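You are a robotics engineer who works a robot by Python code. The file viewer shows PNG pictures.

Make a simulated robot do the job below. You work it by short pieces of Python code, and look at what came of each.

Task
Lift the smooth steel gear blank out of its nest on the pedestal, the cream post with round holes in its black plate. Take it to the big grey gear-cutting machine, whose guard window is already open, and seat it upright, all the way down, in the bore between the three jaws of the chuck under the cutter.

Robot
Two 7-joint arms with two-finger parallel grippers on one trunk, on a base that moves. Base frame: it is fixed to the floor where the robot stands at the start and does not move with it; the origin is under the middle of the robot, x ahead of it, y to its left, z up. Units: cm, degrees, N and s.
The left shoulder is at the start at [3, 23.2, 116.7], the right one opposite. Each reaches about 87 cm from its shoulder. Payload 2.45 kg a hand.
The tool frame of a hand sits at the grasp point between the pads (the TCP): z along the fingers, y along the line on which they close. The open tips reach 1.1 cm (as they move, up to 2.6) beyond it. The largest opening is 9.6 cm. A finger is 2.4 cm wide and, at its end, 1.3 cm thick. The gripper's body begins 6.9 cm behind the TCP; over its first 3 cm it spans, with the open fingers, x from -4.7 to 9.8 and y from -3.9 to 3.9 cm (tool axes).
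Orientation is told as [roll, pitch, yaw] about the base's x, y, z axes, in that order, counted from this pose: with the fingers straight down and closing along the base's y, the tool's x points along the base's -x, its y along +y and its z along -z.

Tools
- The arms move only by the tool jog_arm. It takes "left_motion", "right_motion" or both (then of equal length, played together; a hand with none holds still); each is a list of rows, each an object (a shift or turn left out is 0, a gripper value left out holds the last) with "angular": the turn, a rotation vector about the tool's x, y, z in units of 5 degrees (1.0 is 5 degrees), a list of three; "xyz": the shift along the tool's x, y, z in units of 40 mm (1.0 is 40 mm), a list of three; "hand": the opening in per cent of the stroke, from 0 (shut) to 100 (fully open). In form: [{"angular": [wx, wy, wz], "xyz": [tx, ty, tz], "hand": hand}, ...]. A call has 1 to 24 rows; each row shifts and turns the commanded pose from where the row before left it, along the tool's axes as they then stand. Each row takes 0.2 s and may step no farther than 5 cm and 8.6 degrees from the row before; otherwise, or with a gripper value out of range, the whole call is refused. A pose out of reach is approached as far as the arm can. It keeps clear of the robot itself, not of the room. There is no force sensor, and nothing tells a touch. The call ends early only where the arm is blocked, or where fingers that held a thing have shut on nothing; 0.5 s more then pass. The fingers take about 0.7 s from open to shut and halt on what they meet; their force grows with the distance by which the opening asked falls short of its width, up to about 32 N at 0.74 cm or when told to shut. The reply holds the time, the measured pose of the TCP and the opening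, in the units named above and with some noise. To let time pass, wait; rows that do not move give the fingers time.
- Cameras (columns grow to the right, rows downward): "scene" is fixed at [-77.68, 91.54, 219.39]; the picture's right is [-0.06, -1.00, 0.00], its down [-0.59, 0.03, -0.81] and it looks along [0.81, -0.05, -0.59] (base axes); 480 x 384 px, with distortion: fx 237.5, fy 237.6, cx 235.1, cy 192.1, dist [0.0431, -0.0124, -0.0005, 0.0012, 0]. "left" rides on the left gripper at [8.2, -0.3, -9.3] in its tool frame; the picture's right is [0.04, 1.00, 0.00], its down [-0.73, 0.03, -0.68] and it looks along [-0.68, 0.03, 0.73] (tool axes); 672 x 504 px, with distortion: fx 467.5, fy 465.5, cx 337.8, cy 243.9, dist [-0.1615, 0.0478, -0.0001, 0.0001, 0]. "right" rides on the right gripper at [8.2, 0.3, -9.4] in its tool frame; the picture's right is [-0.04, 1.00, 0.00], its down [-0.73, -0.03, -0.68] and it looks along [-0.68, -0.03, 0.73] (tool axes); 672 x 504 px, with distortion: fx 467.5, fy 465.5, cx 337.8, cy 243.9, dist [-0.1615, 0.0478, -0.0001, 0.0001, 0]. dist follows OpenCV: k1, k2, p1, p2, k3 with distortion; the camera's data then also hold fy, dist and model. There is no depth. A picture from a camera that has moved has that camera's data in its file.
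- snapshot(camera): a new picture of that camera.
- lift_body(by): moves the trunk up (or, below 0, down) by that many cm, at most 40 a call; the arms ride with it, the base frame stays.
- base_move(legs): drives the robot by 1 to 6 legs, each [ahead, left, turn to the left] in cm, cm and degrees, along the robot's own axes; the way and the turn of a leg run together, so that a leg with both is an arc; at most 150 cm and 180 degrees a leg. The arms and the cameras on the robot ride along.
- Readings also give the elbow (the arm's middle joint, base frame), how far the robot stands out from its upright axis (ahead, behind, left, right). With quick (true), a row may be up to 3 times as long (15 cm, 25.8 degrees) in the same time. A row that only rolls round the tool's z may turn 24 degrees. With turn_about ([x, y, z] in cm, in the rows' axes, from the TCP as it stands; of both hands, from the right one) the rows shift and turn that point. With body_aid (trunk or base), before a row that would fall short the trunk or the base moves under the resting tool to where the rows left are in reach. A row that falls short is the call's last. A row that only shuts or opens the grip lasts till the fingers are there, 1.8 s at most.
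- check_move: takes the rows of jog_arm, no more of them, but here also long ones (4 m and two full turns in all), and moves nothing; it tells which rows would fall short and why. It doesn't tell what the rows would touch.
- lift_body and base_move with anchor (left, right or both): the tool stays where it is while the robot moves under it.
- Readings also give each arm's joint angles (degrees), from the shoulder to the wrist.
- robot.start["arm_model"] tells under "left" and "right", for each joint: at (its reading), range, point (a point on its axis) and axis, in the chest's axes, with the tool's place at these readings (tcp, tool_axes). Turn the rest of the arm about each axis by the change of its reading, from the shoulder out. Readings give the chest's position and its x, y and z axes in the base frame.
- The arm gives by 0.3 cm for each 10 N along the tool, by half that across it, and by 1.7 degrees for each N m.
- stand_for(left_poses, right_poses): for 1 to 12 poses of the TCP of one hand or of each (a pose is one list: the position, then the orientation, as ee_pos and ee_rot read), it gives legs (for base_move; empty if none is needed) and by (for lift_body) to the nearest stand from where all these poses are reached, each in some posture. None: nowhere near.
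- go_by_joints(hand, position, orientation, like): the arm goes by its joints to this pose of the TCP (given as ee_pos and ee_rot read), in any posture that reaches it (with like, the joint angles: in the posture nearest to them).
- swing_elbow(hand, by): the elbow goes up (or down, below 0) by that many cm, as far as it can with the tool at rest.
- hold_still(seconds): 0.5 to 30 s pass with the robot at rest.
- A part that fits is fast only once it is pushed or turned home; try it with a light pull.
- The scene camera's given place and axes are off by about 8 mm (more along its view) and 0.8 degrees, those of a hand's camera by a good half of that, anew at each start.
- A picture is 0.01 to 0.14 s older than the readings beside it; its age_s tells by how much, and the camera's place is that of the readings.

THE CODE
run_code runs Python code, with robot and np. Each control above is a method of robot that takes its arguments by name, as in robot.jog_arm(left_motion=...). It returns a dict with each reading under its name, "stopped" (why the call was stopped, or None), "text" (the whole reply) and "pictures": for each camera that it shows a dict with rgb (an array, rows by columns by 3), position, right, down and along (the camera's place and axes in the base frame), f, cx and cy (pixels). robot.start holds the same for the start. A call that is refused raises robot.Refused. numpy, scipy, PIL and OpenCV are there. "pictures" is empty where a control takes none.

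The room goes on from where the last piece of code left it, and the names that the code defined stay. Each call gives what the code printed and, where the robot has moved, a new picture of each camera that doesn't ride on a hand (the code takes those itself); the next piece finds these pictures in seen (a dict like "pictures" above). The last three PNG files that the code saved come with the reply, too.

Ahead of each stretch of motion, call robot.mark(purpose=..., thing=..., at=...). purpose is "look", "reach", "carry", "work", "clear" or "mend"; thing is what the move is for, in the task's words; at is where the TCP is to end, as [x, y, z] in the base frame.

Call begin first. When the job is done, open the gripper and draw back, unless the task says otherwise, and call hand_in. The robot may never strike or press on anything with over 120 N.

Request:
begin()

```text
The code runs in /workdir/runs/start0.
clock: 0.0
left_ee_pos: [43.64, 12.09, 121.88]
left_ee_rot: [0.0, 0.2, 0.0]
left_width: 9.62
left_joint angles: [112.9, 30.4, -72.0, 95.2, 111.6, -115.2, 72.4]
left_elbow: [31.86, 38.06, 128.21]
right_ee_pos: [38.47, -23.82, 121.33]
right_ee_rot: [0.1, 0.0, 0.0]
right_width: 9.58
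right_joint angles: [118.3, 51.6, -76.1, 109.0, -61.8, 115.2, -114.2]
right_elbow: [24.28, -48.21, 127.64]
trunk travel left (down, up): [-33.5, 23.2]
robot x, y, heading: [-0.2, -0.15, -0.2]
stands out: [48.4, 27.5, 45.5, 55.8]
chest position: [1.56, -0.1, 116.74]
chest axes: [[0.9986, 0.0, -0.0537], [0.0, 1.0, 0.0008], [0.0537, -0.0008, 0.9986]]
at 0 s; pictures: scene
```

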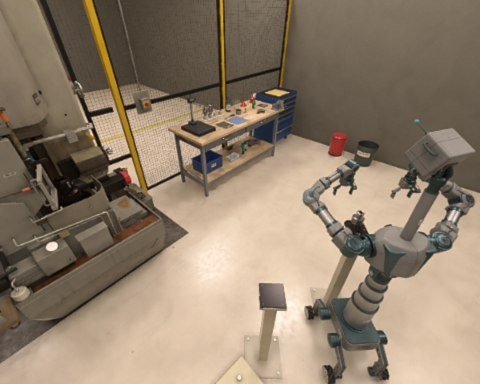

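```python
import cv2, json
from PIL import Image
print(robot.start.keys())
print(robot.start['arm_model'])
def save(p,name,s=1):
    im=Image.fromarray(p['rgb'])
    if s!=1: im=im.resize((int(im.width*s),int(im.height*s)),Image.LANCZOS)
    im.save(name)
P={}
for c in ['scene','left','right']:
    r=robot.snapshot(camera=c)
    P[c]=r['pictures'][c]
    print({k:v for k,v in P[c].items() if k!='rgb'})
    save(P[c],c+'.png',3 if c=='scene' else 1.5)
print(r['text'])
```

```text
dict_keys(['stopped', 'text', 'clock', 'left_ee_pos', 'left_ee_rot', 'left_width', 'left_joint angles', 'left_elbow', 'right_ee_pos', 'right_ee_rot', 'right_width', 'right_joint angles', 'right_elbow', 'trunk travel left (down, up)', 'robot x, y, heading', 'stands out', 'chest position', 'chest axes', 'pictures', 'arm_model'])
{'left': {'at': [112.86, 30.41, -71.99, 95.17, 111.59, -115.18, 72.4], 'range': [[-66.0, 170.0], [-23.0, 147.0], [-147.0, 147.0], [2.0, 144.0], [-164.0, 164.0], [-115.0, 115.0], [-172.0, 172.0]], 'point': [[1.54, 16.23, 0.1], [1.54, 23.33, 0.09], [9.7, 28.55, 3.57], [29.74, 38.22, 13.12], [34.75, 30.79, 18.75], [40.11, 12.22, 28.27], [40.42, 12.21, 22.78]], 'axis': [[0.0, -1.0, 0.0008], [-0.3922, 0.0008, 0.9199], [-0.7933, -0.5065, -0.3378], [0.5169, -0.2674, -0.8132], [-0.2488, 0.862, -0.4416], [-0.9518, -0.302, -0.0533], [-0.0564, 0.0016, 0.9984]], 'slides': [False, False, False, False, False, False, False], 'tcp': [41.28, 12.19, 7.64], 'tool_axes': [[-0.9984, 0.0004, -0.0564], [0.0005, 1.0, -0.0015], [0.0564, -0.0016, -0.9984]]}, 'right': {'at': [118.32, 51.61, -76.09, 109.04, -61.76, 115.19, -114.16], 'range': [[-66.0, 170.0], [-23.0, 147.0], [-147.0, 147.0], [2.0, 144.0], [-164.0, 164.0], [-115.0, 115.0], [-172.0, 172.0]], 'point': [[1.53, -16.05, 0.12], [1.53, -23.15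, 0.13], [7.15, -31.21, 3.19], [21.94, -48.2, 12.08], [27.56, -41.49, 18.02], [35.0, -23.7, 27.63], [35.31, -23.7, 22.14]], 'axis': [[0.0, -1.0, 0.0008], [0.4778, -0.0007, -0.8785], [0.5455, -0.7836, 0.2973], [-0.6293, -0.1486, 0.7628], [0.3454, 0.8258, 0.4458], [-0.9111, 0.4089, -0.0516], [0.0565, -0.0001, -0.9984]], 'slides': [False, False, False, False, False, False, False], 'tcp': [36.17, -23.7, 7.0], 'tool_axes': [[-0.9984, -0.0003, -0.0565], [-0.0003, 1.0, -0.0001], [0.0565, -0.0001, -0.9984]]}}
{'position': array([-77.68,  91.54, 219.39]), 'right': array([-0.0576, -0.9983,  0.    ]), 'down': array([-0.5902,  0.034 , -0.8065]), 'along': array([ 0.8052, -0.0464, -0.5912]), 'f': 237.5, 'cx': 235.1, 'cy': 192.1, 'fy': 237.6, 'dist': array([ 0.0431, -0.0124, -0.0005,  0.0012,  0.    ]), 'model': 'radial', 'age_s': 0.118}
{'position': array([ 35.4 ,  11.72, 131.43]), 'right': array([-3.850e-02,  9.992e-01, -5.000e-04]), 'down': array([0.7344, 0.0287, 0.6781]), 'along': array([ 0.6776,  0.0258, -0.735 ]), 'f': 467.5, 'cx': 337.8, 'cy': 243.9, 'fy': 465.5, 'dist': array([-1.615e-01,  4.780e-02, -1.000e-04,  1.000e-04,  0.000e+00]), 'model': 'radial', 'age_s': 0.025}
{'position': array([ 30.26, -23.6 , 130.95]), 'right': array([3.910e-02, 9.992e-01, 9.000e-04]), 'down': array([ 0.7338, -0.0293,  0.6787]), 'along': array([ 0.6782, -0.0259, -0.7344]), 'f': 467.5, 'cx': 337.8, 'cy': 243.9, 'fy': 465.5, 'dist': array([-1.615e-01,  4.780e-02, -1.000e-04,  1.000e-04,  0.000e+00]), 'model': 'radial', 'age_s': 0.029}
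taken
at 0 s; pictures: scene.png, left.png, right.png
```

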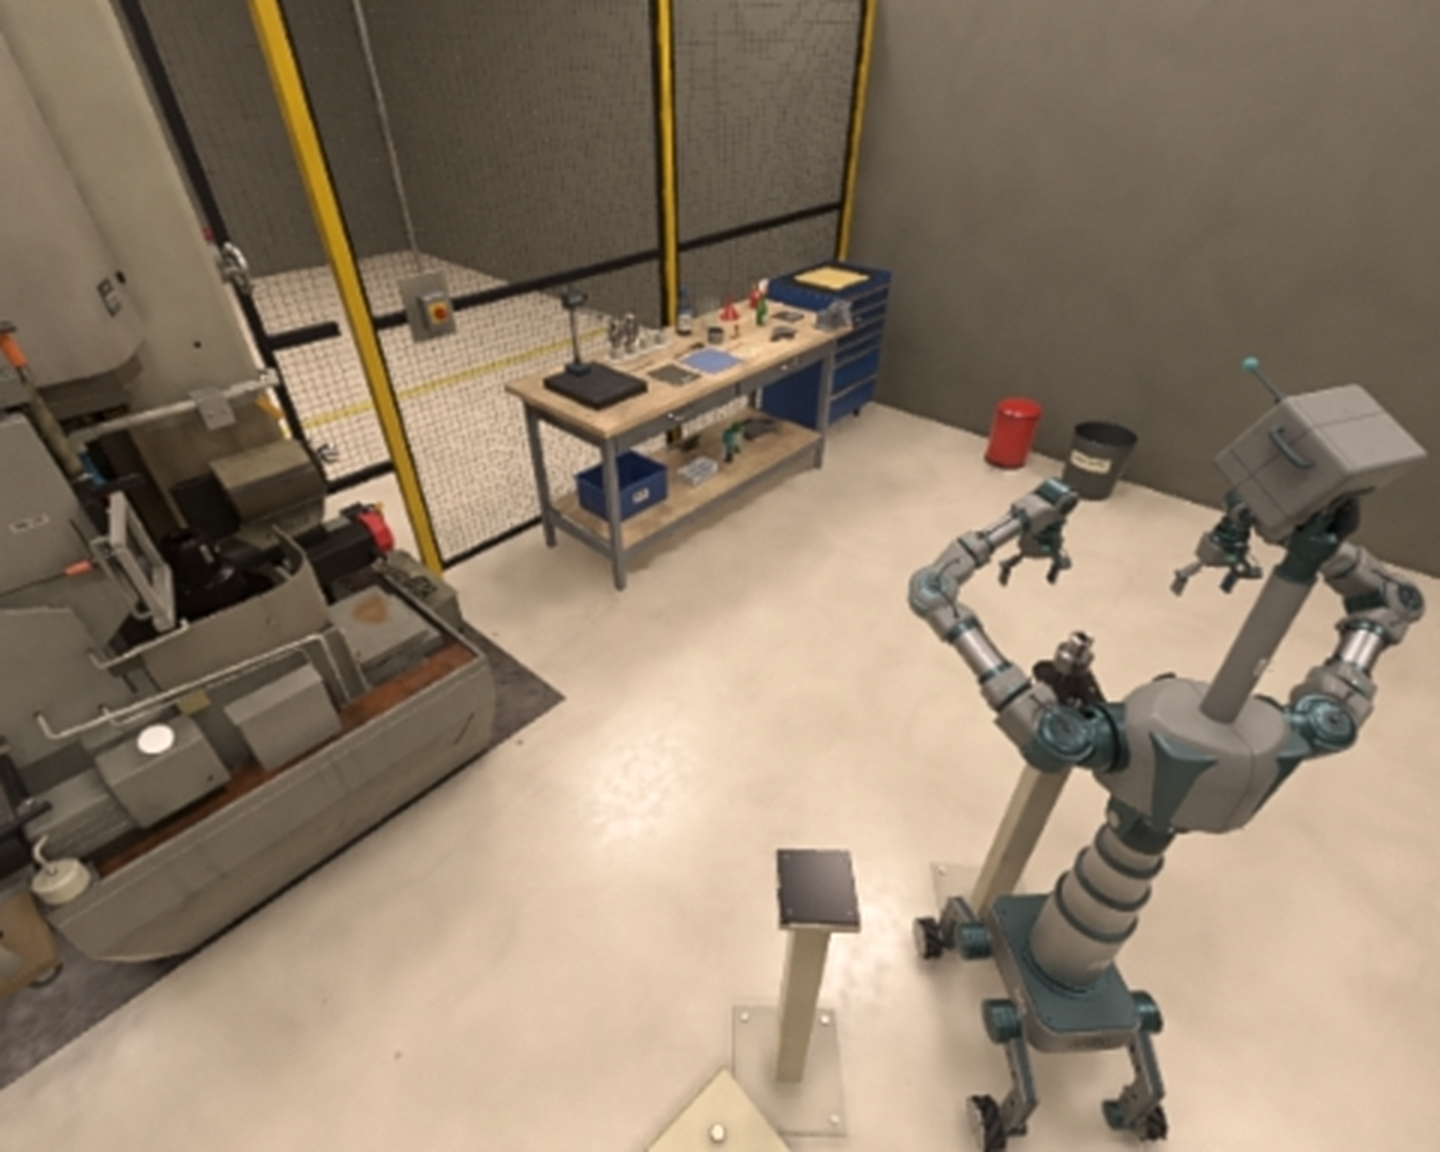

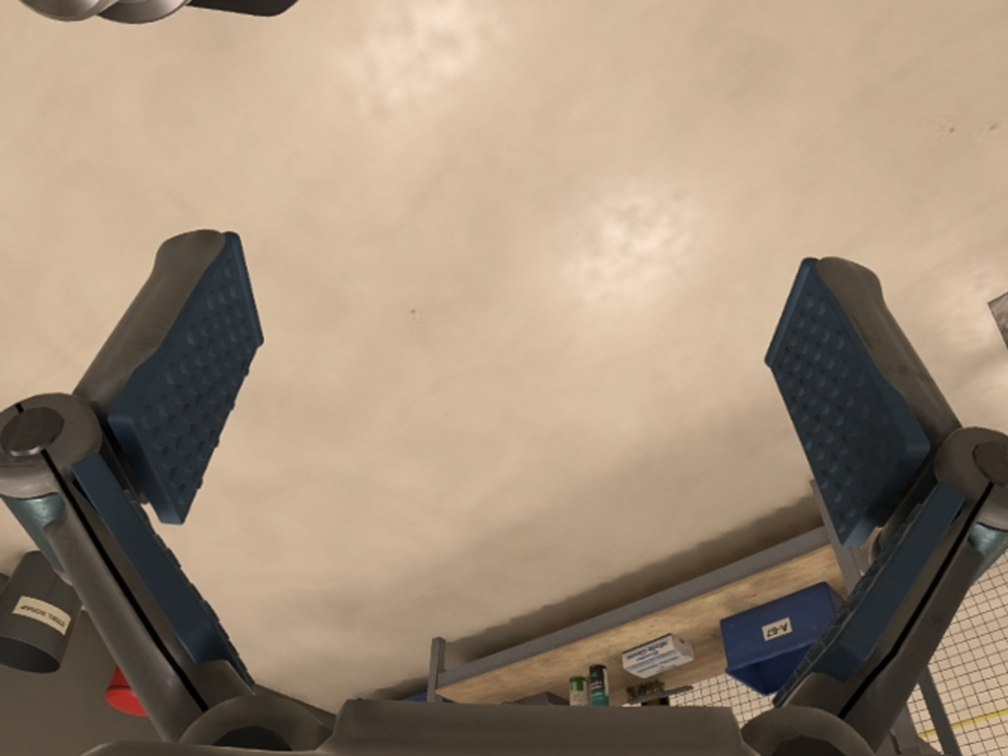

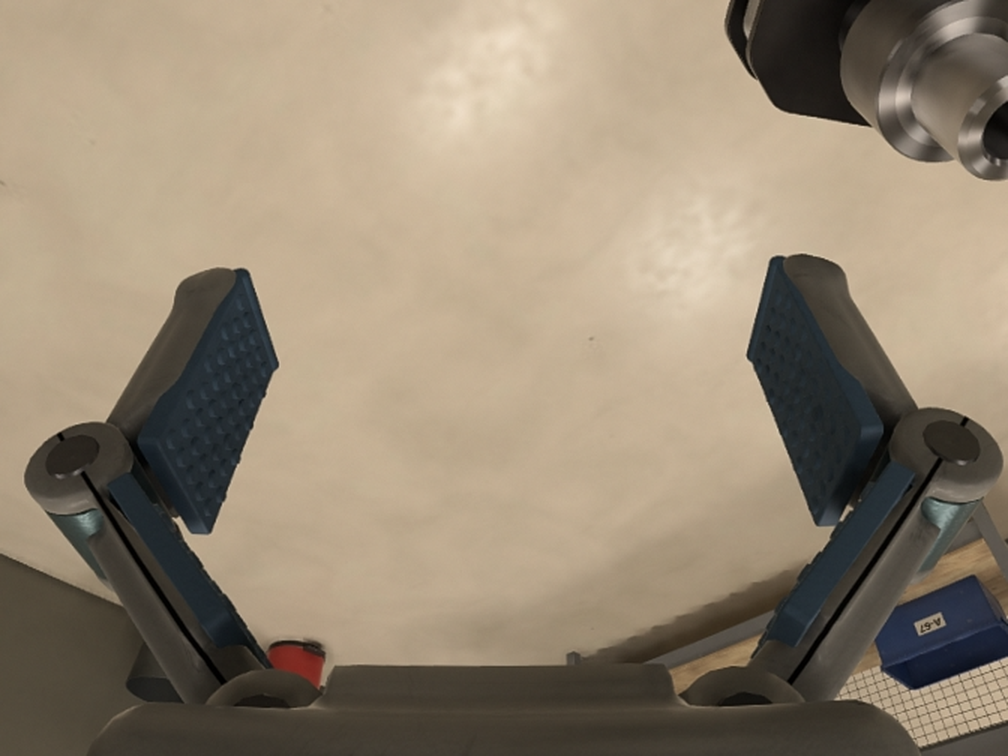

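```python
from scipy.spatial.transform import Rotation as Rot
def Kd(p): return np.array([[p['f'],0,p['cx']],[0,p.get('fy',p['f']),p['cy']],[0,0,1]]), np.array(p['dist'],float)
def Rc(p): 
    M=np.array([p['right'],p['down'],p['along']]).T
    u,s,v=np.linalg.svd(M); return u@v
def ray(p,u,v):
    K,d=Kd(p)
    x=cv2.undistortPointsIter(np.array([[[u,v]]],float),K,d,None,None,(cv2.TERM_CRITERIA_COUNT|cv2.TERM_CRITERIA_EPS,100,1e-9))[0,0]
    r=Rc(p)@np.array([x[0],x[1],1]); return np.array(p['position'],float), r/np.linalg.norm(r)
def onz(p,u,v,z):
    o,d=ray(p,u,v); return o+d*(z-o[2])/d[2]
def proj(p,X):
    X=np.atleast_2d(np.array(X,float)); K,d=Kd(p)
    Xc=(X-p['position'])@Rc(p)
    return cv2.projectPoints(Xc,np.zeros(3),np.zeros(3),K,d)[0][:,0]
def tri(rays):
    A=np.zeros((3,3));b=np.zeros(3)
    for o,d in rays:
        M=np.eye(3)-np.outer(d,d);A+=M;b+=M@o
    X=np.linalg.solve(A,b)
    return X,[float(np.linalg.norm(np.cross(X-o,d))) for o,d in rays]
def crop(p,box,s,name,grid=10,gam=1.0):
    from PIL import ImageDraw
    a=p['rgb'] if isinstance(p,dict) else p
    a=(255*(a/255.)**gam).astype(np.uint8)
    im=Image.fromarray(a).crop(box); im=im.resize((im.width*s,im.height*s),Image.BICUBIC)
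    d=ImageDraw.Draw(im)
    if grid:
        for x in range((box[0]//grid+1)*grid,box[2],grid):
            X=(x-box[0]+.5)*s; d.line([X,0,X,6],fill='cyan'); d.text((X+2,6),str(x),fill='cyan')
        for y in range((box[1]//grid+1)*grid,box[3],grid):
            Y=(y-box[1]+.5)*s; d.line([0,Y,6,Y],fill='cyan'); d.text((8,Y-4),str(y),fill='cyan')
    im.save(name)
def avg(c,n=8):
    ps=[robot.snapshot(camera=c)['pictures'][c] for i in range(n)]
    p=dict(ps[-1]); p['rgb']=np.mean([q['rgb'] for q in ps],0).round().astype(np.uint8)
    for k in ['position','right','down','along']: p[k]=np.mean([q[k] for q in ps],0)
    return p
S0=avg('scene',10)
crop(S0,(0,110,170,330),6,'a.png',gam=0.7)
crop(S0,(320,190,390,260),14,'b.png',gam=0.8)
crop(S0,(20,140,110,230),12,'c.png',gam=0.55)
X,e=tri([ray(P['scene'],360,212),ray(P['right'],675,85)]);print(X,e)
```

```text
[ 42.63773063  -3.5034746  107.63860961] [2.181806989173298, 2.1818069891733165]
at 0 s; pictures: a.png, b.png, c.png
```

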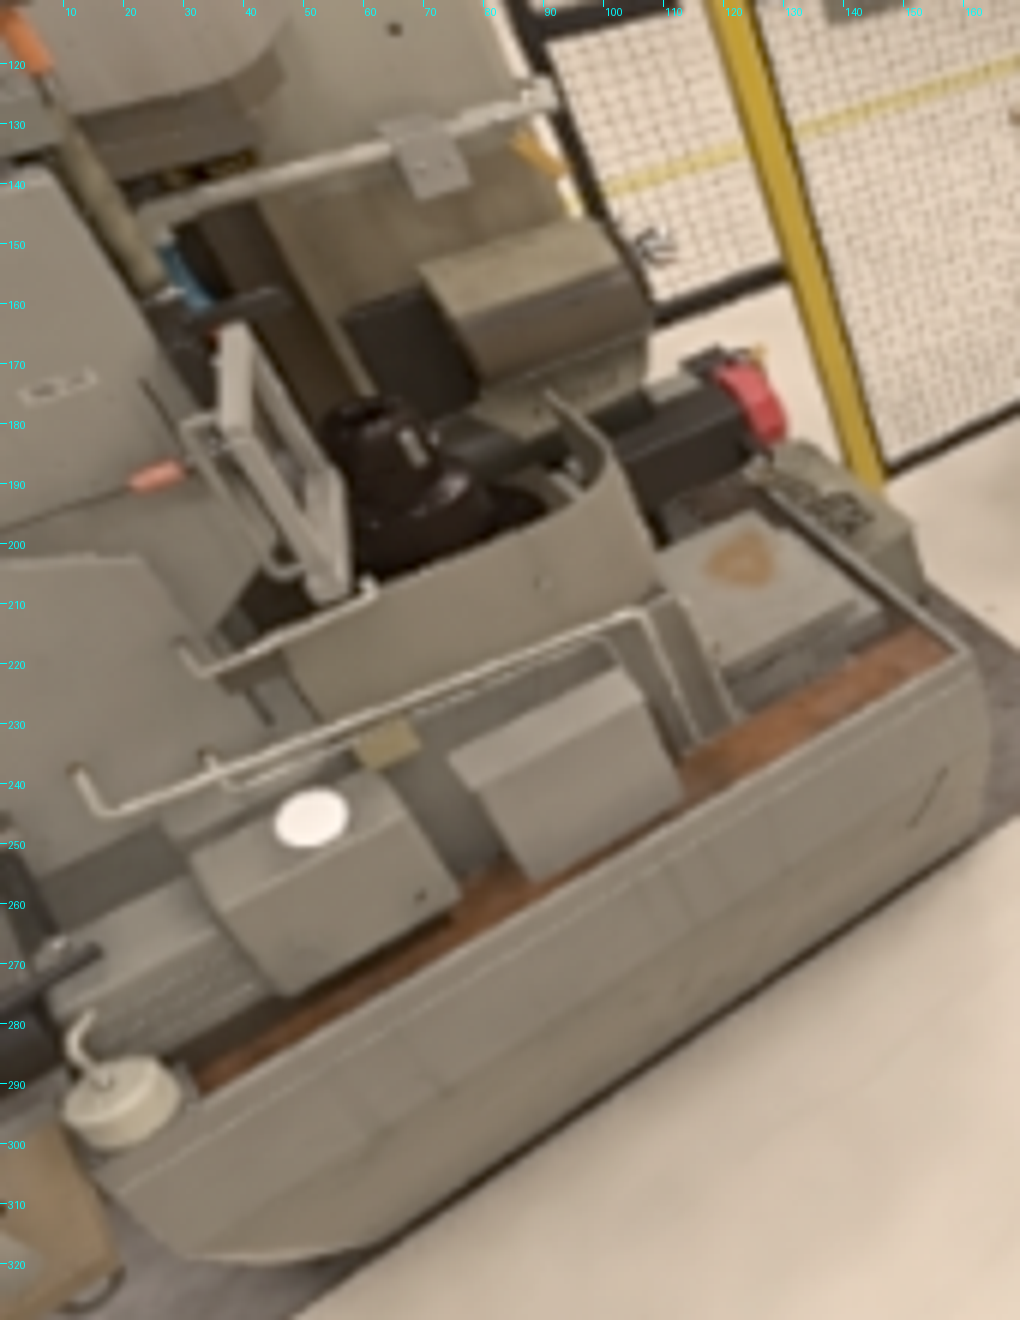

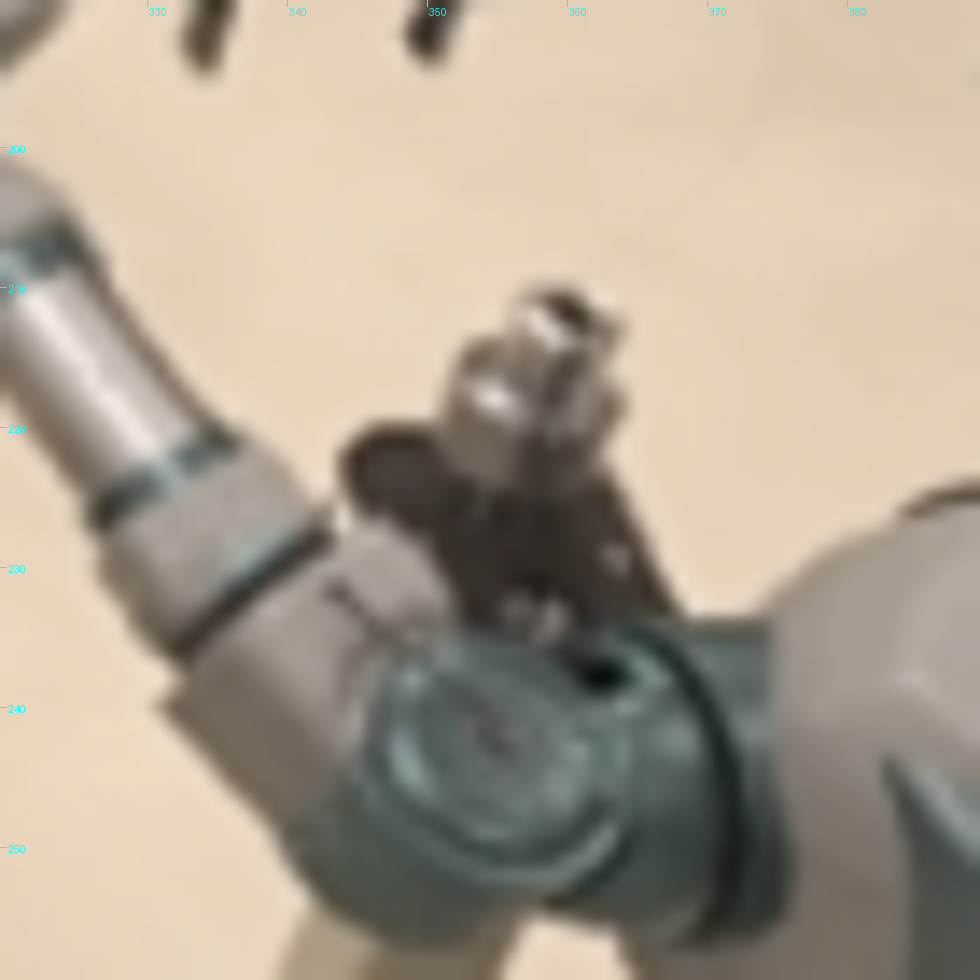

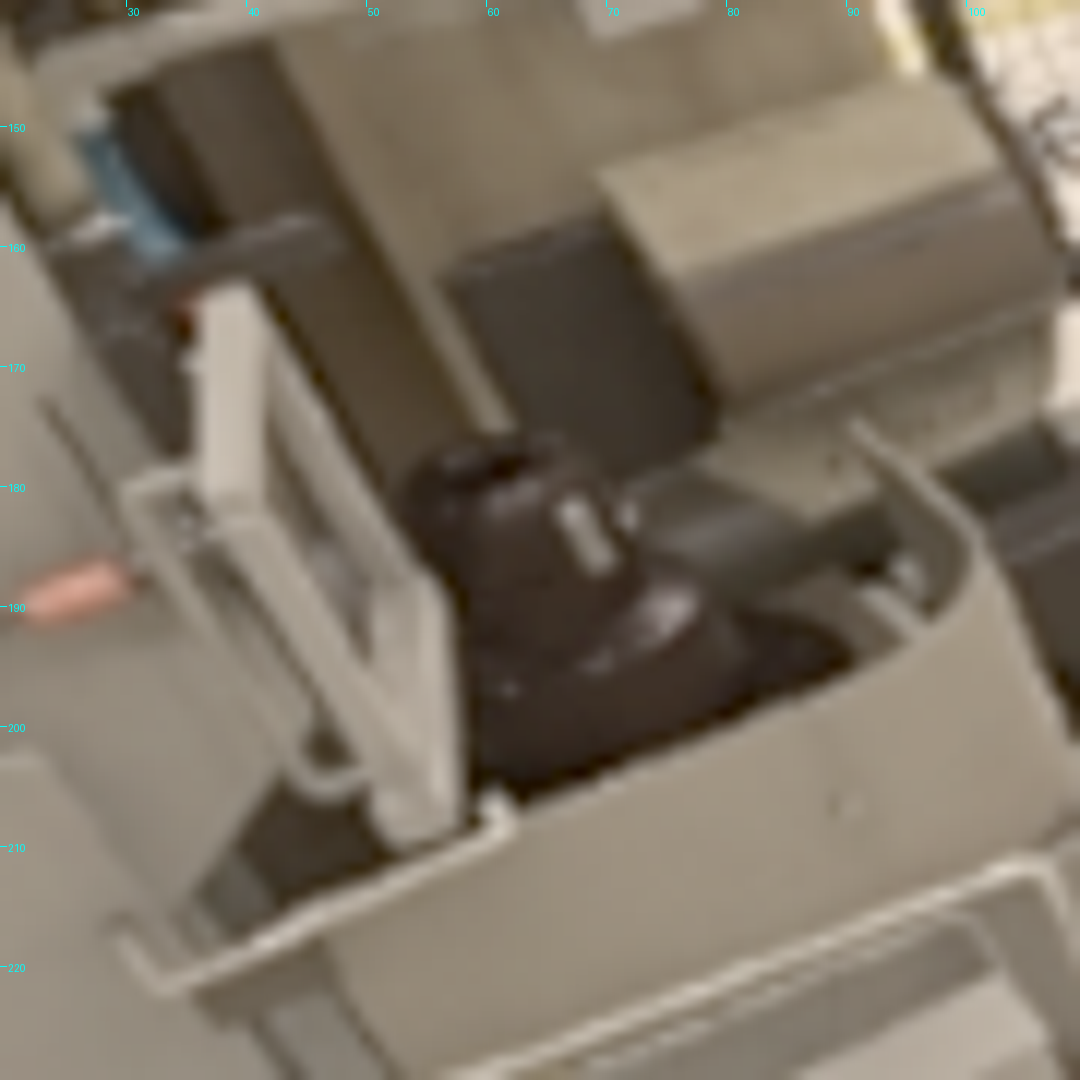

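```python
np.set_printoptions(precision=2,suppress=True)
for n,(u,v) in dict(m1=(62,317),m2=(110,285),m3=(160,251),mat1=(188,232.5),mat0=(0,362),post2a=(244,335),post2b=(278,336),post2c=(281,378),ped1=(310.5,288),cream=(241,356),fence=(146,193),bench=(207,196),wheelFL=(310,319),wheelRL=(329,383),wheelRR=(383,380)).items():
    print(n,onz(S0,u,v,0))
for z in [80,90,100,110,120,130]:
    print(z,'chuck',onz(S0,60.5,178.5,z),'guard wall',onz(S0,62,207,z),onz(S0,96,194,z))
for z in [40,50,60]:
    print(z,'rim',onz(S0,33,291,z),onz(S0,160,218,z))
for z in [70,80,90,100]:
    print(z,'post2',onz(S0,272.5,296,z),onz(S0,259,283,z),onz(S0,286,308,z))
L0=avg('left',5);R0=avg('right',5)
crop(L0,(0,0,240,60),5,'a.png')
crop(R0,(460,0,672,140),5,'b.png',gam=.8)
```

```text
m1 [ 40.76 240.49  -0.  ]
m2 [ 70.02 209.63   0.  ]
m3 [110.52 168.2    0.  ]
mat1 [138.21 138.84  -0.  ]
mat0 [  8.45 269.99   0.  ]
post2a [15.12 78.68  0.  ]
post2b [12.83 49.95  0.  ]
post2c [-15.59  53.71  -0.  ]
ped1 [54.75  8.4   0.  ]
cream [ 0.01 82.45  0.  ]
fence [226.67 212.1    0.  ]
bench [213.53 117.76   0.  ]
wheelFL [25.23 18.46  0.  ]
wheelRL [-20.19  19.14   0.  ]
wheelRR [-20.18 -21.28   0.  ]
80 chuck [146.93 263.48  80.  ] guard wall [ 98.41 237.56  80.  ] [116.76 215.66  80.  ]
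90 chuck [130.81 251.15  90.  ] guard wall [ 85.78 227.08  90.  ] [102.81 206.75  90.  ]
100 chuck [114.7  238.81 100.  ] guard wall [ 73.15 216.61 100.  ] [ 88.86 197.85 100.  ]
110 chuck [ 98.59 226.48 110.  ] guard wall [ 60.51 206.13 110.  ] [ 74.91 188.94 110.  ]
120 chuck [ 82.47 214.14 120.  ] guard wall [ 47.88 195.65 120.  ] [ 60.96 180.04 120.  ]
130 chuck [ 66.36 201.81 130.  ] guard wall [ 35.25 185.18 130.  ] [ 47.01 171.13 130.  ]
40 rim [ 42.02 247.11  40.  ] [122.95 163.39  40.  ]
50 rim [ 35.35 238.43  50.  ] [111.77 159.39  50.  ]
60 rim [ 28.68 229.76  60.  ] [100.58 155.38  60.  ]
70 post2 [ 8.09 61.8  70.  ] [17.98 69.39 70.  ] [-0.25 54.77 70.  ]
80 post2 [ 2.35 63.79 80.  ] [11.58 70.87 80.  ] [-5.43 57.23 80.  ]
90 post2 [-3.39 65.79 90.  ] [ 5.18 72.35 90.  ] [-10.62  59.69  90.  ]
100 post2 [ -9.13  67.78 100.  ] [ -1.23  73.84 100.  ] [-15.8   62.16 100.  ]
at 0 s; pictures: a.png, b.png
```

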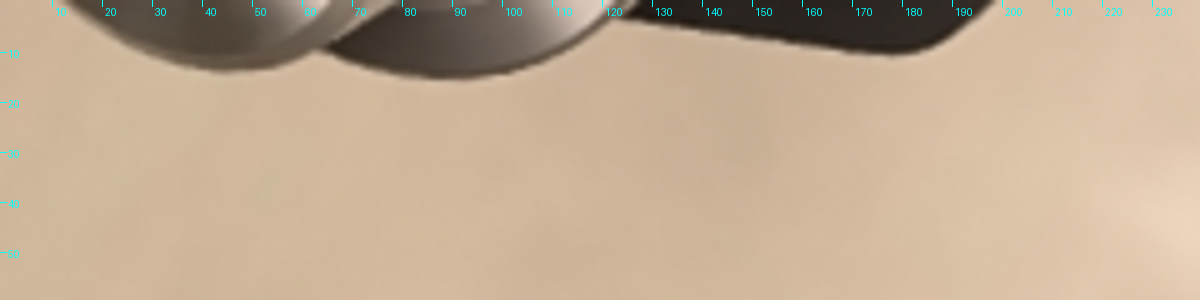

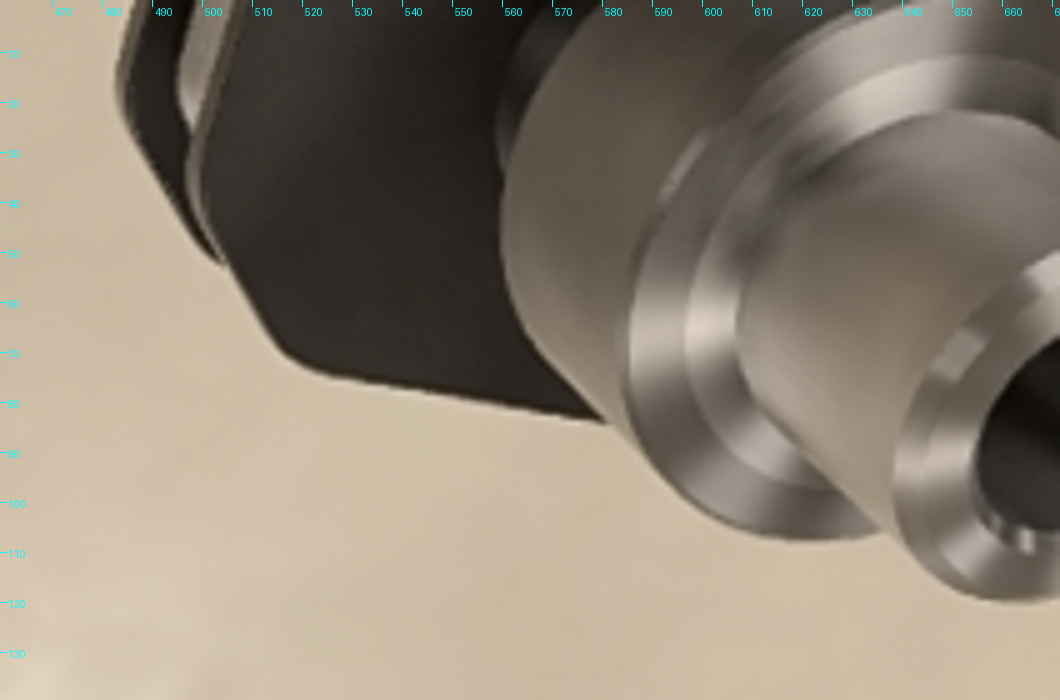

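```python
from scipy.optimize import least_squares
top=[(R0,[(638.3,95),(641,108),(650,117),(662,120),(643,75),(655,60),(670,50)]),(L0,[(15,1),(25,8),(35,12),(46,13.7),(56,12),(70,5),(77,0)])]
big=[(R0,[(583.5,70),(588,90),(600,102),(620,107.5),(635,106),(590,42),(602,25),(620,9),(636,1)]),(L0,[(65,10),(76,13.5),(90,15.3),(105,13),(118,7),(127,0)])]
def cres(obs,x,y,z,r):
    return [np.linalg.norm(onz(p,u,v,z)[:2]-[x,y])-r for p,pts in obs for u,v in pts]
for o in (top,big):
    s=least_squares(lambda q:cres(o,*q),[42,-4,106,2.5]);print(s.x,np.abs(s.fun).max())
s=least_squares(lambda q:cres(top,q[0],q[1],q[2],q[3])+cres(big,q[0],q[1],q[4],q[5]),[42,-4,106,2.5,102,3.5]);print(s.x,np.abs(s.fun).max())
print(proj(S0,s.x[:3]))
x,y=s.x[:2]
low=[(R0,[(559.5,45),(561,32),(566,17),(577,1),(562,60)])]
print(least_squares(lambda q:cres(low,x,y,q[0],s.x[5]),[100]).x)
```

```text
[ 40.98  -3.99 105.67   1.96] 0.7822492308539302
[-31.36   3.59 130.95  67.36] 0.004826225369640724
[ 40.88  -4.04 105.77   2.   101.42   3.51] 0.792041004554147
[[362.74 218.58]]
[96.74]
at 0 s; pictures: none, as the robot has not moved
```

```python
def fitc(pts):
    pts=np.array(pts)[:,:2];A=np.c_[2*pts,np.ones(len(pts))];s=np.linalg.lstsq(A,(pts**2).sum(1),rcond=None)[0]
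    r=np.sqrt(s[2]+s[0]**2+s[1]**2);return s[:2],round(r,2),np.abs(np.linalg.norm(pts-s[:2],axis=1)-r).max().round(3)
for z in [102,104,106,108,110]:
    print(z,[fitc([onz(p,u,v,z) for u,v in pts]) for p,pts in top], onz(S0,360,212,z))
for z in [98,100,102,104]:
    print(z,[fitc([onz(p,u,v,z) for u,v in pts]) for p,pts in big])
for p,pts in top: print(np.array([onz(p,u,v,106) for u,v in pts]))
print(proj(S0,[[43.64,12.09+5.4,120.8],[43.64,12.09-5.4,120.8],[38.47,-23.82+5.4,120.2],[38.47,-23.82-5.4,120.2]]))
crop(S0,(320,150,430,220),9,'b.png',gam=0.8)
```

```text
102 [(array([42.78, -0.59]), np.float64(2.82), np.float64(0.05)), (array([40.4 , -6.15]), np.float64(3.04), np.float64(0.049))] [ 51.9   -8.72 102.  ]
104 [(array([41.92, -2.18]), np.float64(2.63), np.float64(0.047)), (array([40.06, -4.94]), np.float64(2.83), np.float64(0.046))] [ 49.69  -7.01 104.  ]
106 [(array([41.05, -3.77]), np.float64(2.43), np.float64(0.043)), (array([39.72, -3.72]), np.float64(2.63), np.float64(0.042))] [ 47.48  -5.3  106.  ]
108 [(array([40.19, -5.36]), np.float64(2.24), np.float64(0.04)), (array([39.38, -2.51]), np.float64(2.42), np.float64(0.039))] [ 45.28  -3.59 108.  ]
110 [(array([39.32, -6.95]), np.float64(2.04), np.float64(0.036)), (array([39.04, -1.29]), np.float64(2.21), np.float64(0.036))] [ 43.07  -1.89 110.  ]
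98 [(array([42.41, -1.55]), np.float64(4.28), np.float64(0.024)), (array([40.15, -5.4 ]), np.float64(4.6), np.float64(0.011))]
100 [(array([41.67, -2.88]), np.float64(4.02), np.float64(0.023)), (array([39.87, -4.37]), np.float64(4.32), np.float64(0.011))]
102 [(array([40.94, -4.22]), np.float64(3.76), np.float64(0.021)), (array([39.58, -3.35]), np.float64(4.05), np.float64(0.01))]
104 [(array([40.2 , -5.56]), np.float64(3.5), np.float64(0.02)), (array([39.3 , -2.33]), np.float64(3.77), np.float64(0.009))]
[[ 41.84  -6.04 106.  ]
 [ 42.7   -5.53 106.  ]
 [ 43.31  -4.68 106.  ]
 [ 43.5   -3.77 106.  ]
 [ 40.58  -6.2  106.  ]
 [ 39.65  -5.79 106.  ]
 [ 39.04  -5.08 106.  ]]
[[ 41.62  -5.5  106.  ]
 [ 42.01  -5.05 106.  ]
 [ 42.24  -4.54 106.  ]
 [ 42.35  -3.93 106.  ]
 [ 42.28  -3.32 106.  ]
 [ 41.94  -2.4  106.  ]
 [ 41.69  -1.92 106.  ]]
[[335.71 200.18]
 [351.84 199.62]
 [393.68 203.9 ]
 [410.24 203.32]]
at 0 s; pictures: b.png
```

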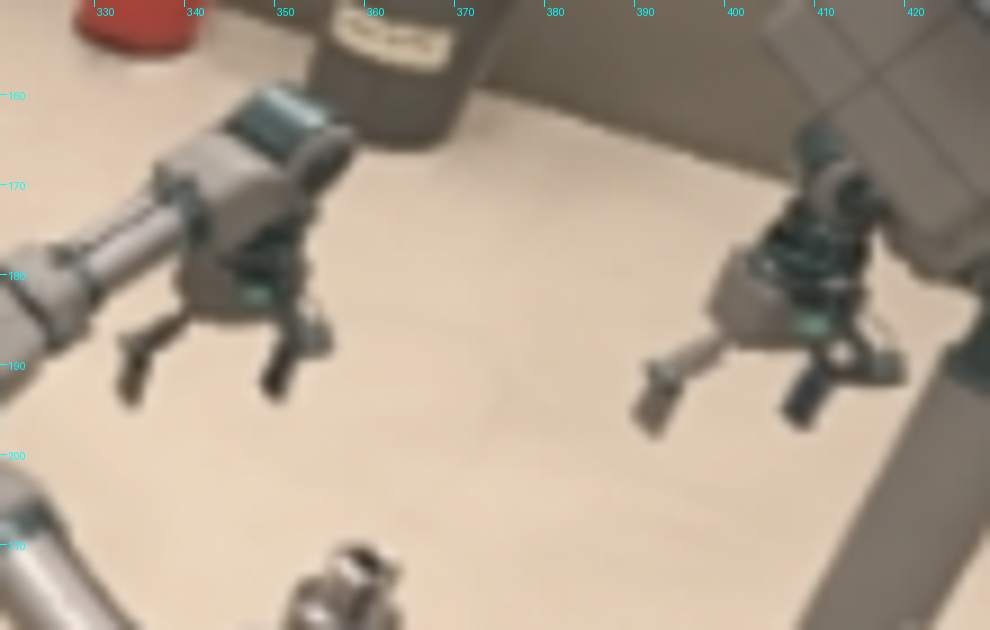

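```python
def two(p,b1,b2,s,name,gam=.6):
    crop(p,b1,s,'t1.png',gam=gam);crop(p,b2,s,'t2.png',gam=gam)
    a,b=Image.open('t1.png'),Image.open('t2.png');im=Image.new('RGB',(a.width+b.width,max(a.height,b.height)));im.paste(a,(0,0));im.paste(b,(a.width,0));im.save(name)
    import os;os.remove('t1.png');os.remove('t2.png')
two(R0,(80,165,200,365),(485,160,605,360),5,'a.png')
two(L0,(65,145,185,355),(505,160,625,370),5,'b.png')
```

```text
at 0 s; pictures: a.png, b.png
```

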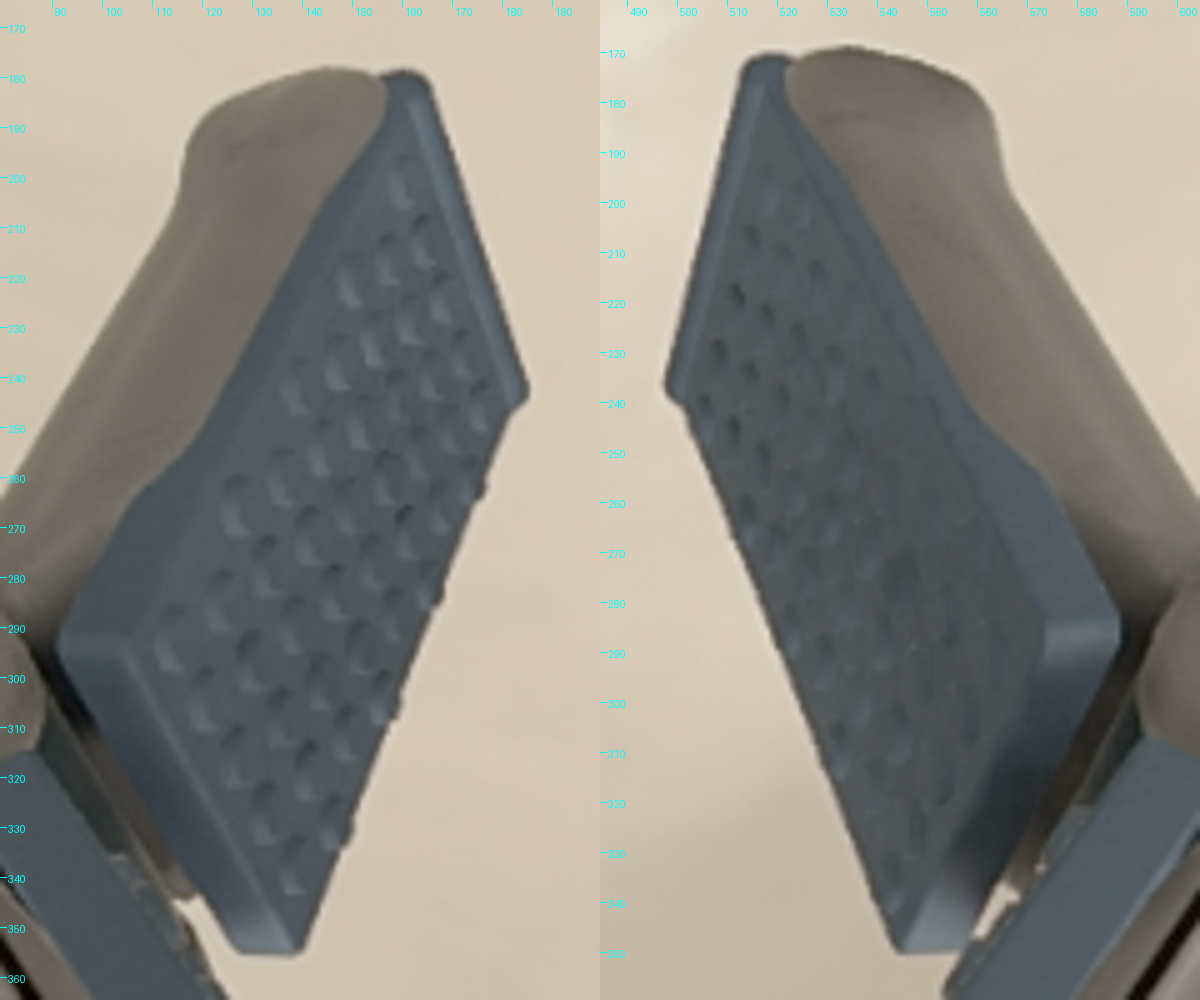

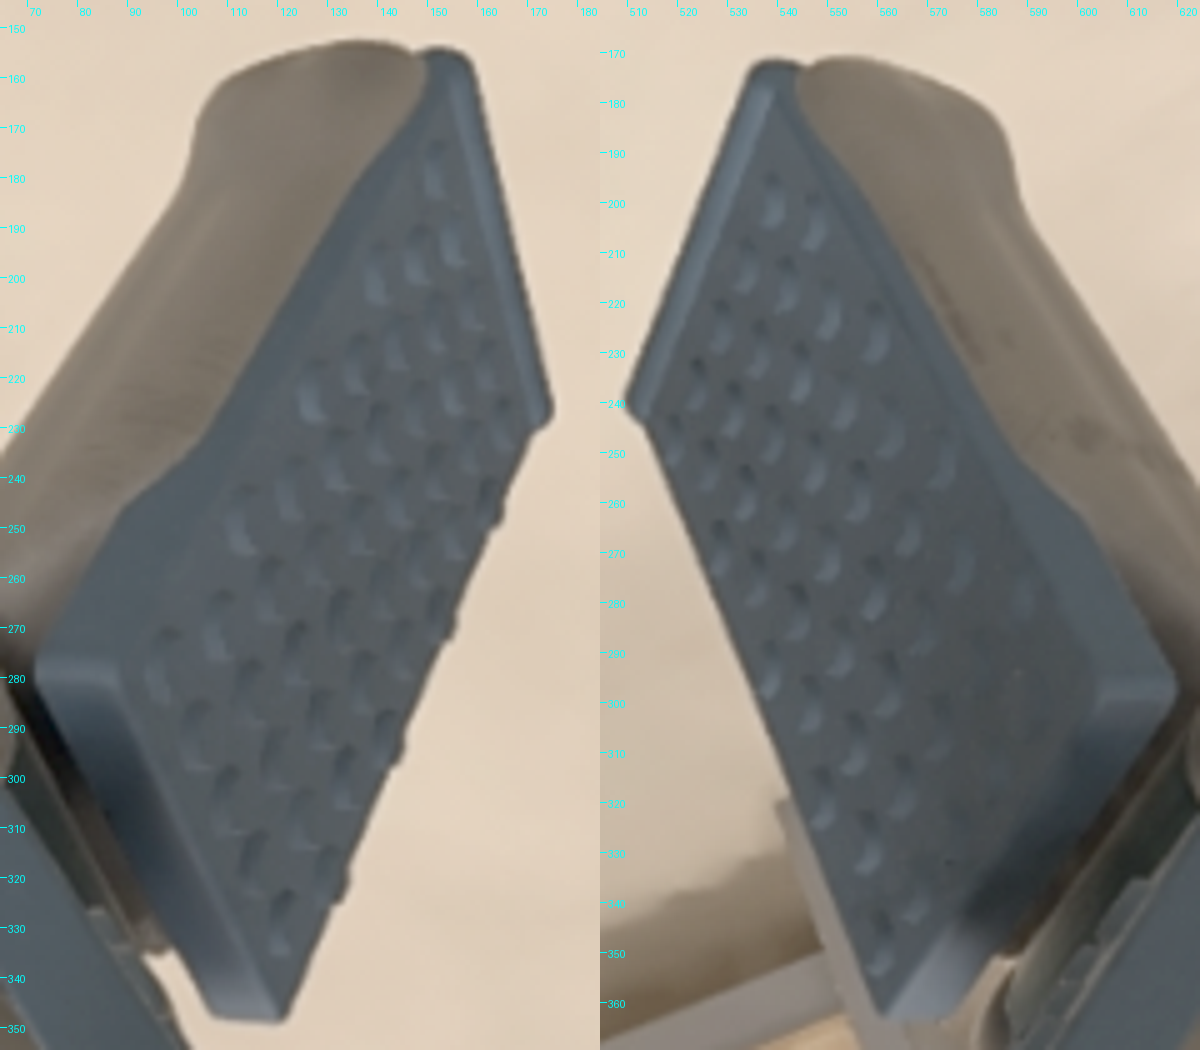

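```python
R00=np.diag([-1.,1,-1])
def rpy2R(r): return Rot.from_euler('xyz',r,degrees=True).as_matrix()@R00
def R2rpy(R): return Rot.from_matrix(R@R00.T).as_euler('xyz',degrees=True)
st=robot.start
NOM={}
for h,p in (('left',L0),('right',R0)):
    R=rpy2R(st[h+'_ee_rot']);t=np.array(st[h+'_ee_pos']);NOM[h]=(R.T@(p['position']-t),R.T@Rc(p));print(h,NOM[h])
pads={'right':[(164.5,180),(185,243),(106,293),(139.5,355),(513.5,172),(497.5,238),(573,286.5),(544.5,349.5)],
'left':[(158,156),(175,227.5),(89,280),(121,348.5),(535,173),(509.5,242),(604,298),(561.5,363)]}
def mk(p,t,R):
    q=dict(p);q['position']=np.array(t);q['right'],q['down'],q['along']=R.T;return q
def corr(p,c):  # correction in camera axes: shift cm, rotvec deg
    R=Rc(p);return mk(p,p['position']+R@c[:3],R@Rot.from_rotvec(np.radians(c[3:6])).as_matrix())
def padpts(g):
    w,zt,zr,yt,yr=g
    return np.array([[a*w,s*y,z] for s in (-1,1) for (z,y) in ((zt,yt),(zr,yr)) for a in (1,-1)])
def padres(h,c,g):
    return (proj(corr(mk(R0,*NOM[h]),c),padpts(g))-np.array(pads[h])).ravel()/1.0
G0=np.array([1.1,1.05,-2.7,4.78,4.83]);GS=np.array([.1,.12,1,.05,.05])
def res(q):
    cl,cr,g,b=q[:6],q[6:12],q[12:17],q[17:]
    r=[padres('left',cl,g),padres('right',cr,g),cl/[.45,.45,.6,.45,.45,.45],cr/[.45,.45,.6,.45,.45,.45],(g-G0)/GS]
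    Lc,Rr=corr(L0,cl),corr(R0,cr)
    r.append(np.array(cres([(Rr,top[0][1]),(Lc,top[1][1])],b[0],b[1],b[2],b[3]))/.1)
    r.append(np.array(cres([(Rr,big[0][1]),(Lc,big[1][1])],b[0],b[1],b[4],b[5]))/.1)
    return np.concatenate(r)
s=least_squares(res,np.r_[np.zeros(12),G0,40.5,-3.9,106,2.5,101.5,3.9]);q=s.x
print(q[:6],q[6:12],q[12:17],q[17:]);print(s.fun)
CAL={'left':q[:6],'right':q[6:12]};B=q[17:]
print(robot.snapshot(camera='left').keys())
```

```text
left (array([ 8.27, -0.37, -9.52]), array([[ 0.04, -0.73, -0.68],
       [ 1.  ,  0.03,  0.03],
       [ 0.  , -0.68,  0.73]]))
right (array([ 8.21,  0.24, -9.62]), array([[-0.04, -0.73, -0.68],
       [ 1.  , -0.03, -0.03],
       [ 0.  , -0.68,  0.73]]))
[-0.18  0.02  1.18 -0.08  0.07 -0.61] [ 0.05 -0.13  0.23  0.32  0.08 -0.54] [ 1.15  1.01 -3.11  4.75  4.88] [ 40.87  -3.79 105.56   2.4  100.97   3.85]
[ 0.37  1.46 -0.16 -0.59 -0.99 -1.1   0.98  1.16  0.19  1.21  0.21 -1.75
  0.74 -0.59 -1.25  0.34  0.27  0.76 -0.07 -0.59 -0.7   0.18  0.66  0.29
  0.27  1.    0.15 -1.51  0.68 -0.89 -1.19  0.6  -0.39  0.03  1.96 -0.17
  0.15 -1.36  0.12 -0.29  0.39  0.7   0.17 -1.21  0.48 -0.34 -0.41 -0.68
  1.09 -0.57 -0.47 -0.27  0.01  0.34  0.34  0.09  0.3   0.38  0.16 -0.09
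 -0.57 -0.38  0.73  0.12  0.55  0.25 -0.11 -0.14  0.2  -0.33 -0.25 -0.3
  0.05 -0.13 -0.12 -0.2  -0.03  0.44]
dict_keys(['stopped', 'text', 'taken', 'pictures'])
at 0 s; pictures: none, as the robot has not moved
```

```python
SP=[([43.64,12.09+5.4,120.8],(334,194.3)),([43.64,12.09-5.4,120.8],(350,193.6)),([38.47,-23.82+5.4,120.2],(392,197.5)),([38.47,-23.82-5.4,120.2],(408.3,196.8)),([40.87,-3.79,105.56],(359.8,212.3))]
def fitscene():
    s=least_squares(lambda c:np.r_[(proj(corr(S0,c),[a for a,b in SP])-np.array([b for a,b in SP])).ravel()/.6,c/[.8,.8,1.5,.8,.8,.8]],np.zeros(6));print(s.x,s.fun);return s.x
CAL['scene']=fitscene();SC=corr(S0,CAL['scene'])
for n,(u,v) in dict(m1=(62,317),m2=(110,285),m3=(160,251),mat1=(188,232.5),mat0=(0,362),post2a=(244,335),post2b=(278,336),post2c=(281,378),ped1=(310.5,288),wheelFL=(310,319),wheelRL=(329,383),wheelRR=(383,380)).items():
    print(n,onz(SC,u,v,0))
for z in [90,100,110]:
    print(z,'chuck',onz(SC,60.5,178.5,z),'wall',onz(SC,62,207,z),'win far',onz(SC,54,188,z),'near',onz(SC,55,208,z))
from scipy.spatial.transform import Slerp
from scipy.interpolate import CubicSpline
def side(head,pitch,roll=0):
    h,p=np.radians([head,pitch]);z=np.array([np.cos(h)*np.cos(p),np.sin(h)*np.cos(p),-np.sin(p)]);x=np.array([np.cos(h)*np.sin(p),np.sin(h)*np.sin(p),np.cos(p)])
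    return np.c_[x,np.cross(z,x),z]@Rot.from_euler('z',roll,degrees=True).as_matrix()
def rows_of(poses,hand=None):
    rows=[]
    for (p0,Ra),(p1,Rb) in zip(poses[:-1],poses[1:]):
        r={'xyz':(Ra.T@(np.array(p1)-p0)/4).tolist(),'angular':(np.degrees(Rot.from_matrix(Ra.T@Rb).as_rotvec())/5).tolist()}
        if hand is not None:r['hand']=hand
        rows.append(r)
    return rows
def ease(n,k=2):
    v=np.array([min(1,(i+1)/(k+1),(n-i)/(k+1)) for i in range(n)]);return np.r_[0,np.cumsum(v)/v.sum()].clip(0,1)
def bez(P,t):
    P=[np.array(p,float) for p in P]
    while len(P)>1:P=[a*(1-t)+b*t for a,b in zip(P[:-1],P[1:])]
    return P[0]
def path(P,Ra,Rb,n,k=2):
    sl=Slerp([0,1],Rot.from_matrix([Ra,Rb]));return [(bez(P,t),sl(t).as_matrix()) for t in ease(n,k)]
def mx(rows): return max(np.linalg.norm(r['xyz'])*4 for r in rows),max(np.linalg.norm(r['angular'])*5 for r in rows)
def pose(r,h): return np.array(r[h+'_ee_pos'],float),rpy2R(r[h+'_ee_rot'])
p0,Ra=pose(st,'right');Rg=side(80,10);pg=np.array([B[0],B[1],103.7]);pre=pg-Rg[:,2]*8.5+[0,0,.5]
rows=rows_of(path([p0,[38,-22,110],pre],Ra,Rg,18));print(mx(rows),pre,R2rpy(Rg))
print(robot.check_move(right_motion=rows+rows_of([(pre,Rg),(pg,Rg),(pg+[0,0,10],Rg)]))['text'])
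```

```text
[ 0.19  0.33  0.26 -1.17  0.31  0.34] [ 0.03 -0.16  0.13 -0.12 -0.58 -0.01 -0.34  0.    0.95  0.51  0.24  0.41
  0.17 -1.46  0.39  0.43]
m1 [ 36.25 238.4    0.  ]
m2 [ 64.52 207.29   0.  ]
m3 [103.36 165.8   -0.  ]
mat1 [129.72 136.62   0.  ]
mat0 [  4.8  268.42   0.  ]
post2a [ 9.64 78.52  0.  ]
post2b [ 7.14 50.11  0.  ]
post2c [-20.79  53.96   0.  ]
ped1 [47.73  9.03  0.  ]
wheelFL [19.01 18.97  0.  ]
wheelRL [-25.63  19.7    0.  ]
wheelRR [-25.97 -20.35   0.  ]
90 chuck [122.91 244.7   90.  ] wall [ 80.12 222.57  90.  ] win far [107.55 242.68  90.  ] near [ 79.23 227.47  90.  ]
100 chuck [107.36 232.81 100.  ] wall [ 67.89 212.4  100.  ] win far [ 93.19 230.95 100.  ] near [ 67.07 216.92 100.  ]
110 chuck [ 91.81 220.92 110.  ] wall [ 55.65 202.22 110.  ] win far [ 78.83 219.21 110.  ] near [ 54.9  206.36 110.  ]
(np.float64(1.3731659980676865), np.float64(7.55912712745589)) [ 39.42 -12.04 105.68] [   0.   80. -100.]
every row is in reach
at 0 s; pictures: scene
```

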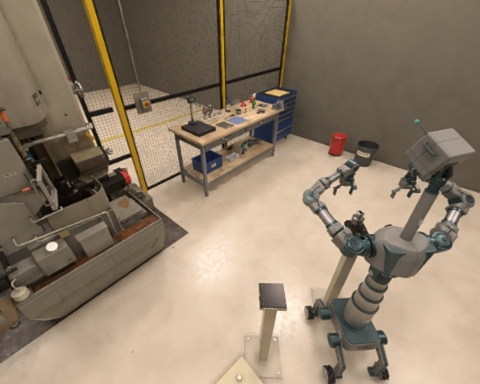

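```python
robot.mark(purpose='reach',thing='steel gear blank',at=pg.tolist())
rows=rows_of(path([p0,[38,-22,110],pre],Ra,Rg,17));print(mx(rows))
r=robot.jog_arm(right_motion=rows);print(r['text']);print(r['pictures'].keys())
r1=r;R1=avg('right',5);save(R1,'a.png',1.5)
t,R=pose(r,'right');print(R.T@(R1['position']-t),R.T@Rc(R1))
```

```text
(np.float64(1.4606147044884987), np.float64(8.063068935952952))
clock: 4.5
left_ee_pos: [43.62, 12.1, 121.88]
left_ee_rot: [0.1, 0.2, 0.0]
left_width: 9.62
left_joint angles: [112.9, 30.4, -72.0, 95.0, 111.6, -115.3, 72.3]
left_elbow: [31.7, 38.2, 128.16]
right_ee_pos: [39.3, -11.97, 106.1]
right_ee_rot: [0.3, 79.7, -99.3]
right_width: 9.58
right_joint angles: [81.4, 75.0, -90.2, 128.5, -18.7, 26.0, -84.9]
right_elbow: [14.67, -55.67, 114.42]
right joints allow a turn about the tool's z of: [300.0, -130.0]
trunk travel left (down, up): [-33.5, 23.2]
robot x, y, heading: [-0.2, -0.15, -0.2]
stands out: [48.4, 27.5, 45.5, 62.5]
chest position: [1.53, -0.14, 116.69]
chest axes: [[0.9986, 0.0001, -0.0536], [0.0, 1.0, 0.0011], [0.0536, -0.0011, 0.9986]]
dict_keys([])
[ 8.23  0.38 -9.51] [[-0.04 -0.73 -0.68]
 [ 1.   -0.03 -0.02]
 [-0.01 -0.68  0.74]]
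at 4 s; pictures: scene, a.png
```

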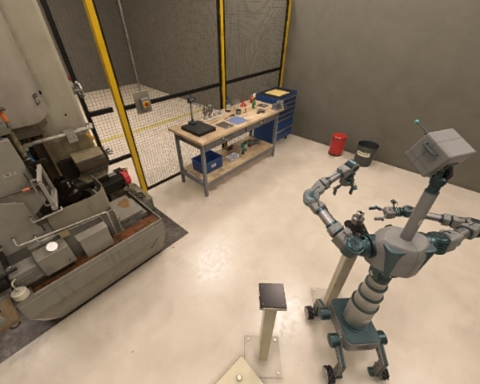

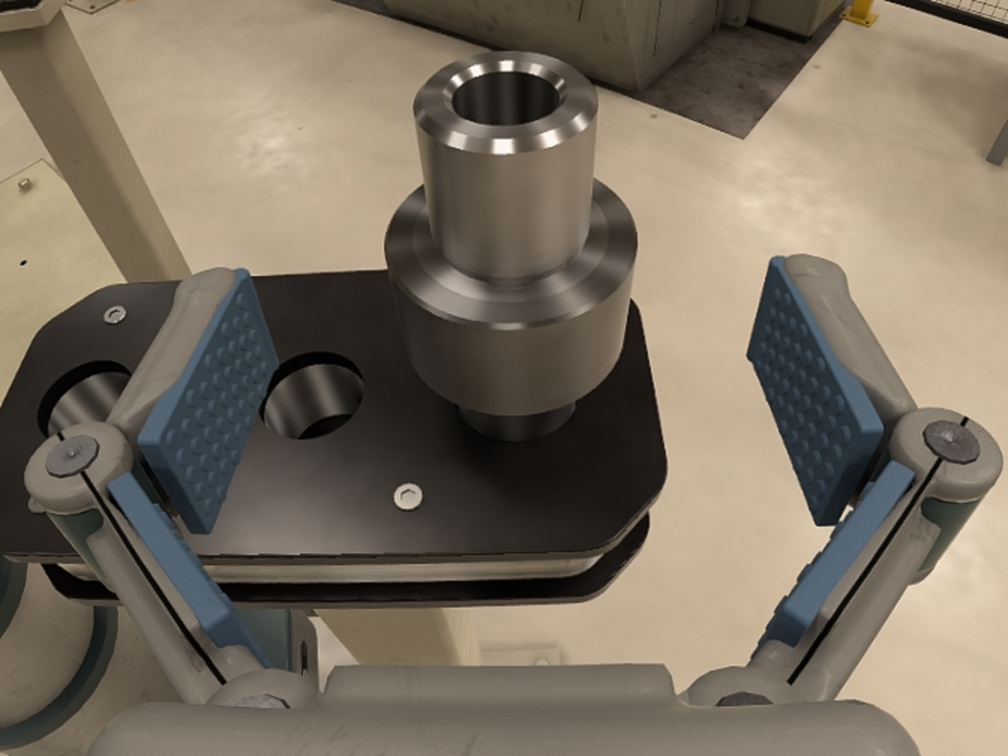

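```python
def circ(c,r,n=90,R=np.eye(3)):
    a=np.linspace(0,2*np.pi,n,endpoint=False);return np.array(c)+np.c_[r*np.cos(a),r*np.sin(a),0*a]@R.T
def over(p,sets,box,s,name,gam=.7,grid=10):
    from PIL import ImageDraw
    crop(p,box,s,name,gam=gam,grid=grid);im=Image.open(name);d=ImageDraw.Draw(im)
    for X,col in zip(sets,['red','lime','yellow','magenta','blue','orange']*5):
        for u,v in proj(p,X):
            x,y=(u-box[0]+.5)*s,(v-box[1]+.5)*s;d.ellipse([x-1,y-1,x+1,y+1],fill=col)
    im.save(name)
R1c=corr(R1,CAL['right'])
over(R1c,[circ([B[0],B[1],B[2]],B[3]),circ([B[0],B[1],B[4]],B[5]),circ([B[0],B[1],96.7],B[5])],(240,20,440,310),4,'a.png')
print({k:v for k,v in R1.items() if k!='rgb'})
```

```text
{'position': array([ 38.35, -19.81, 115.9 ]), 'right': array([ 0.98, -0.18, -0.04]), 'down': array([-0.17, -0.78, -0.6 ]), 'along': array([ 0.08,  0.6 , -0.8 ]), 'f': 467.5, 'cx': 337.8, 'cy': 243.9, 'fy': 465.5, 'dist': array([-0.16,  0.05, -0.  ,  0.  ,  0.  ]), 'model': 'radial', 'age_s': 0.027}
at 4 s; pictures: a.png
```

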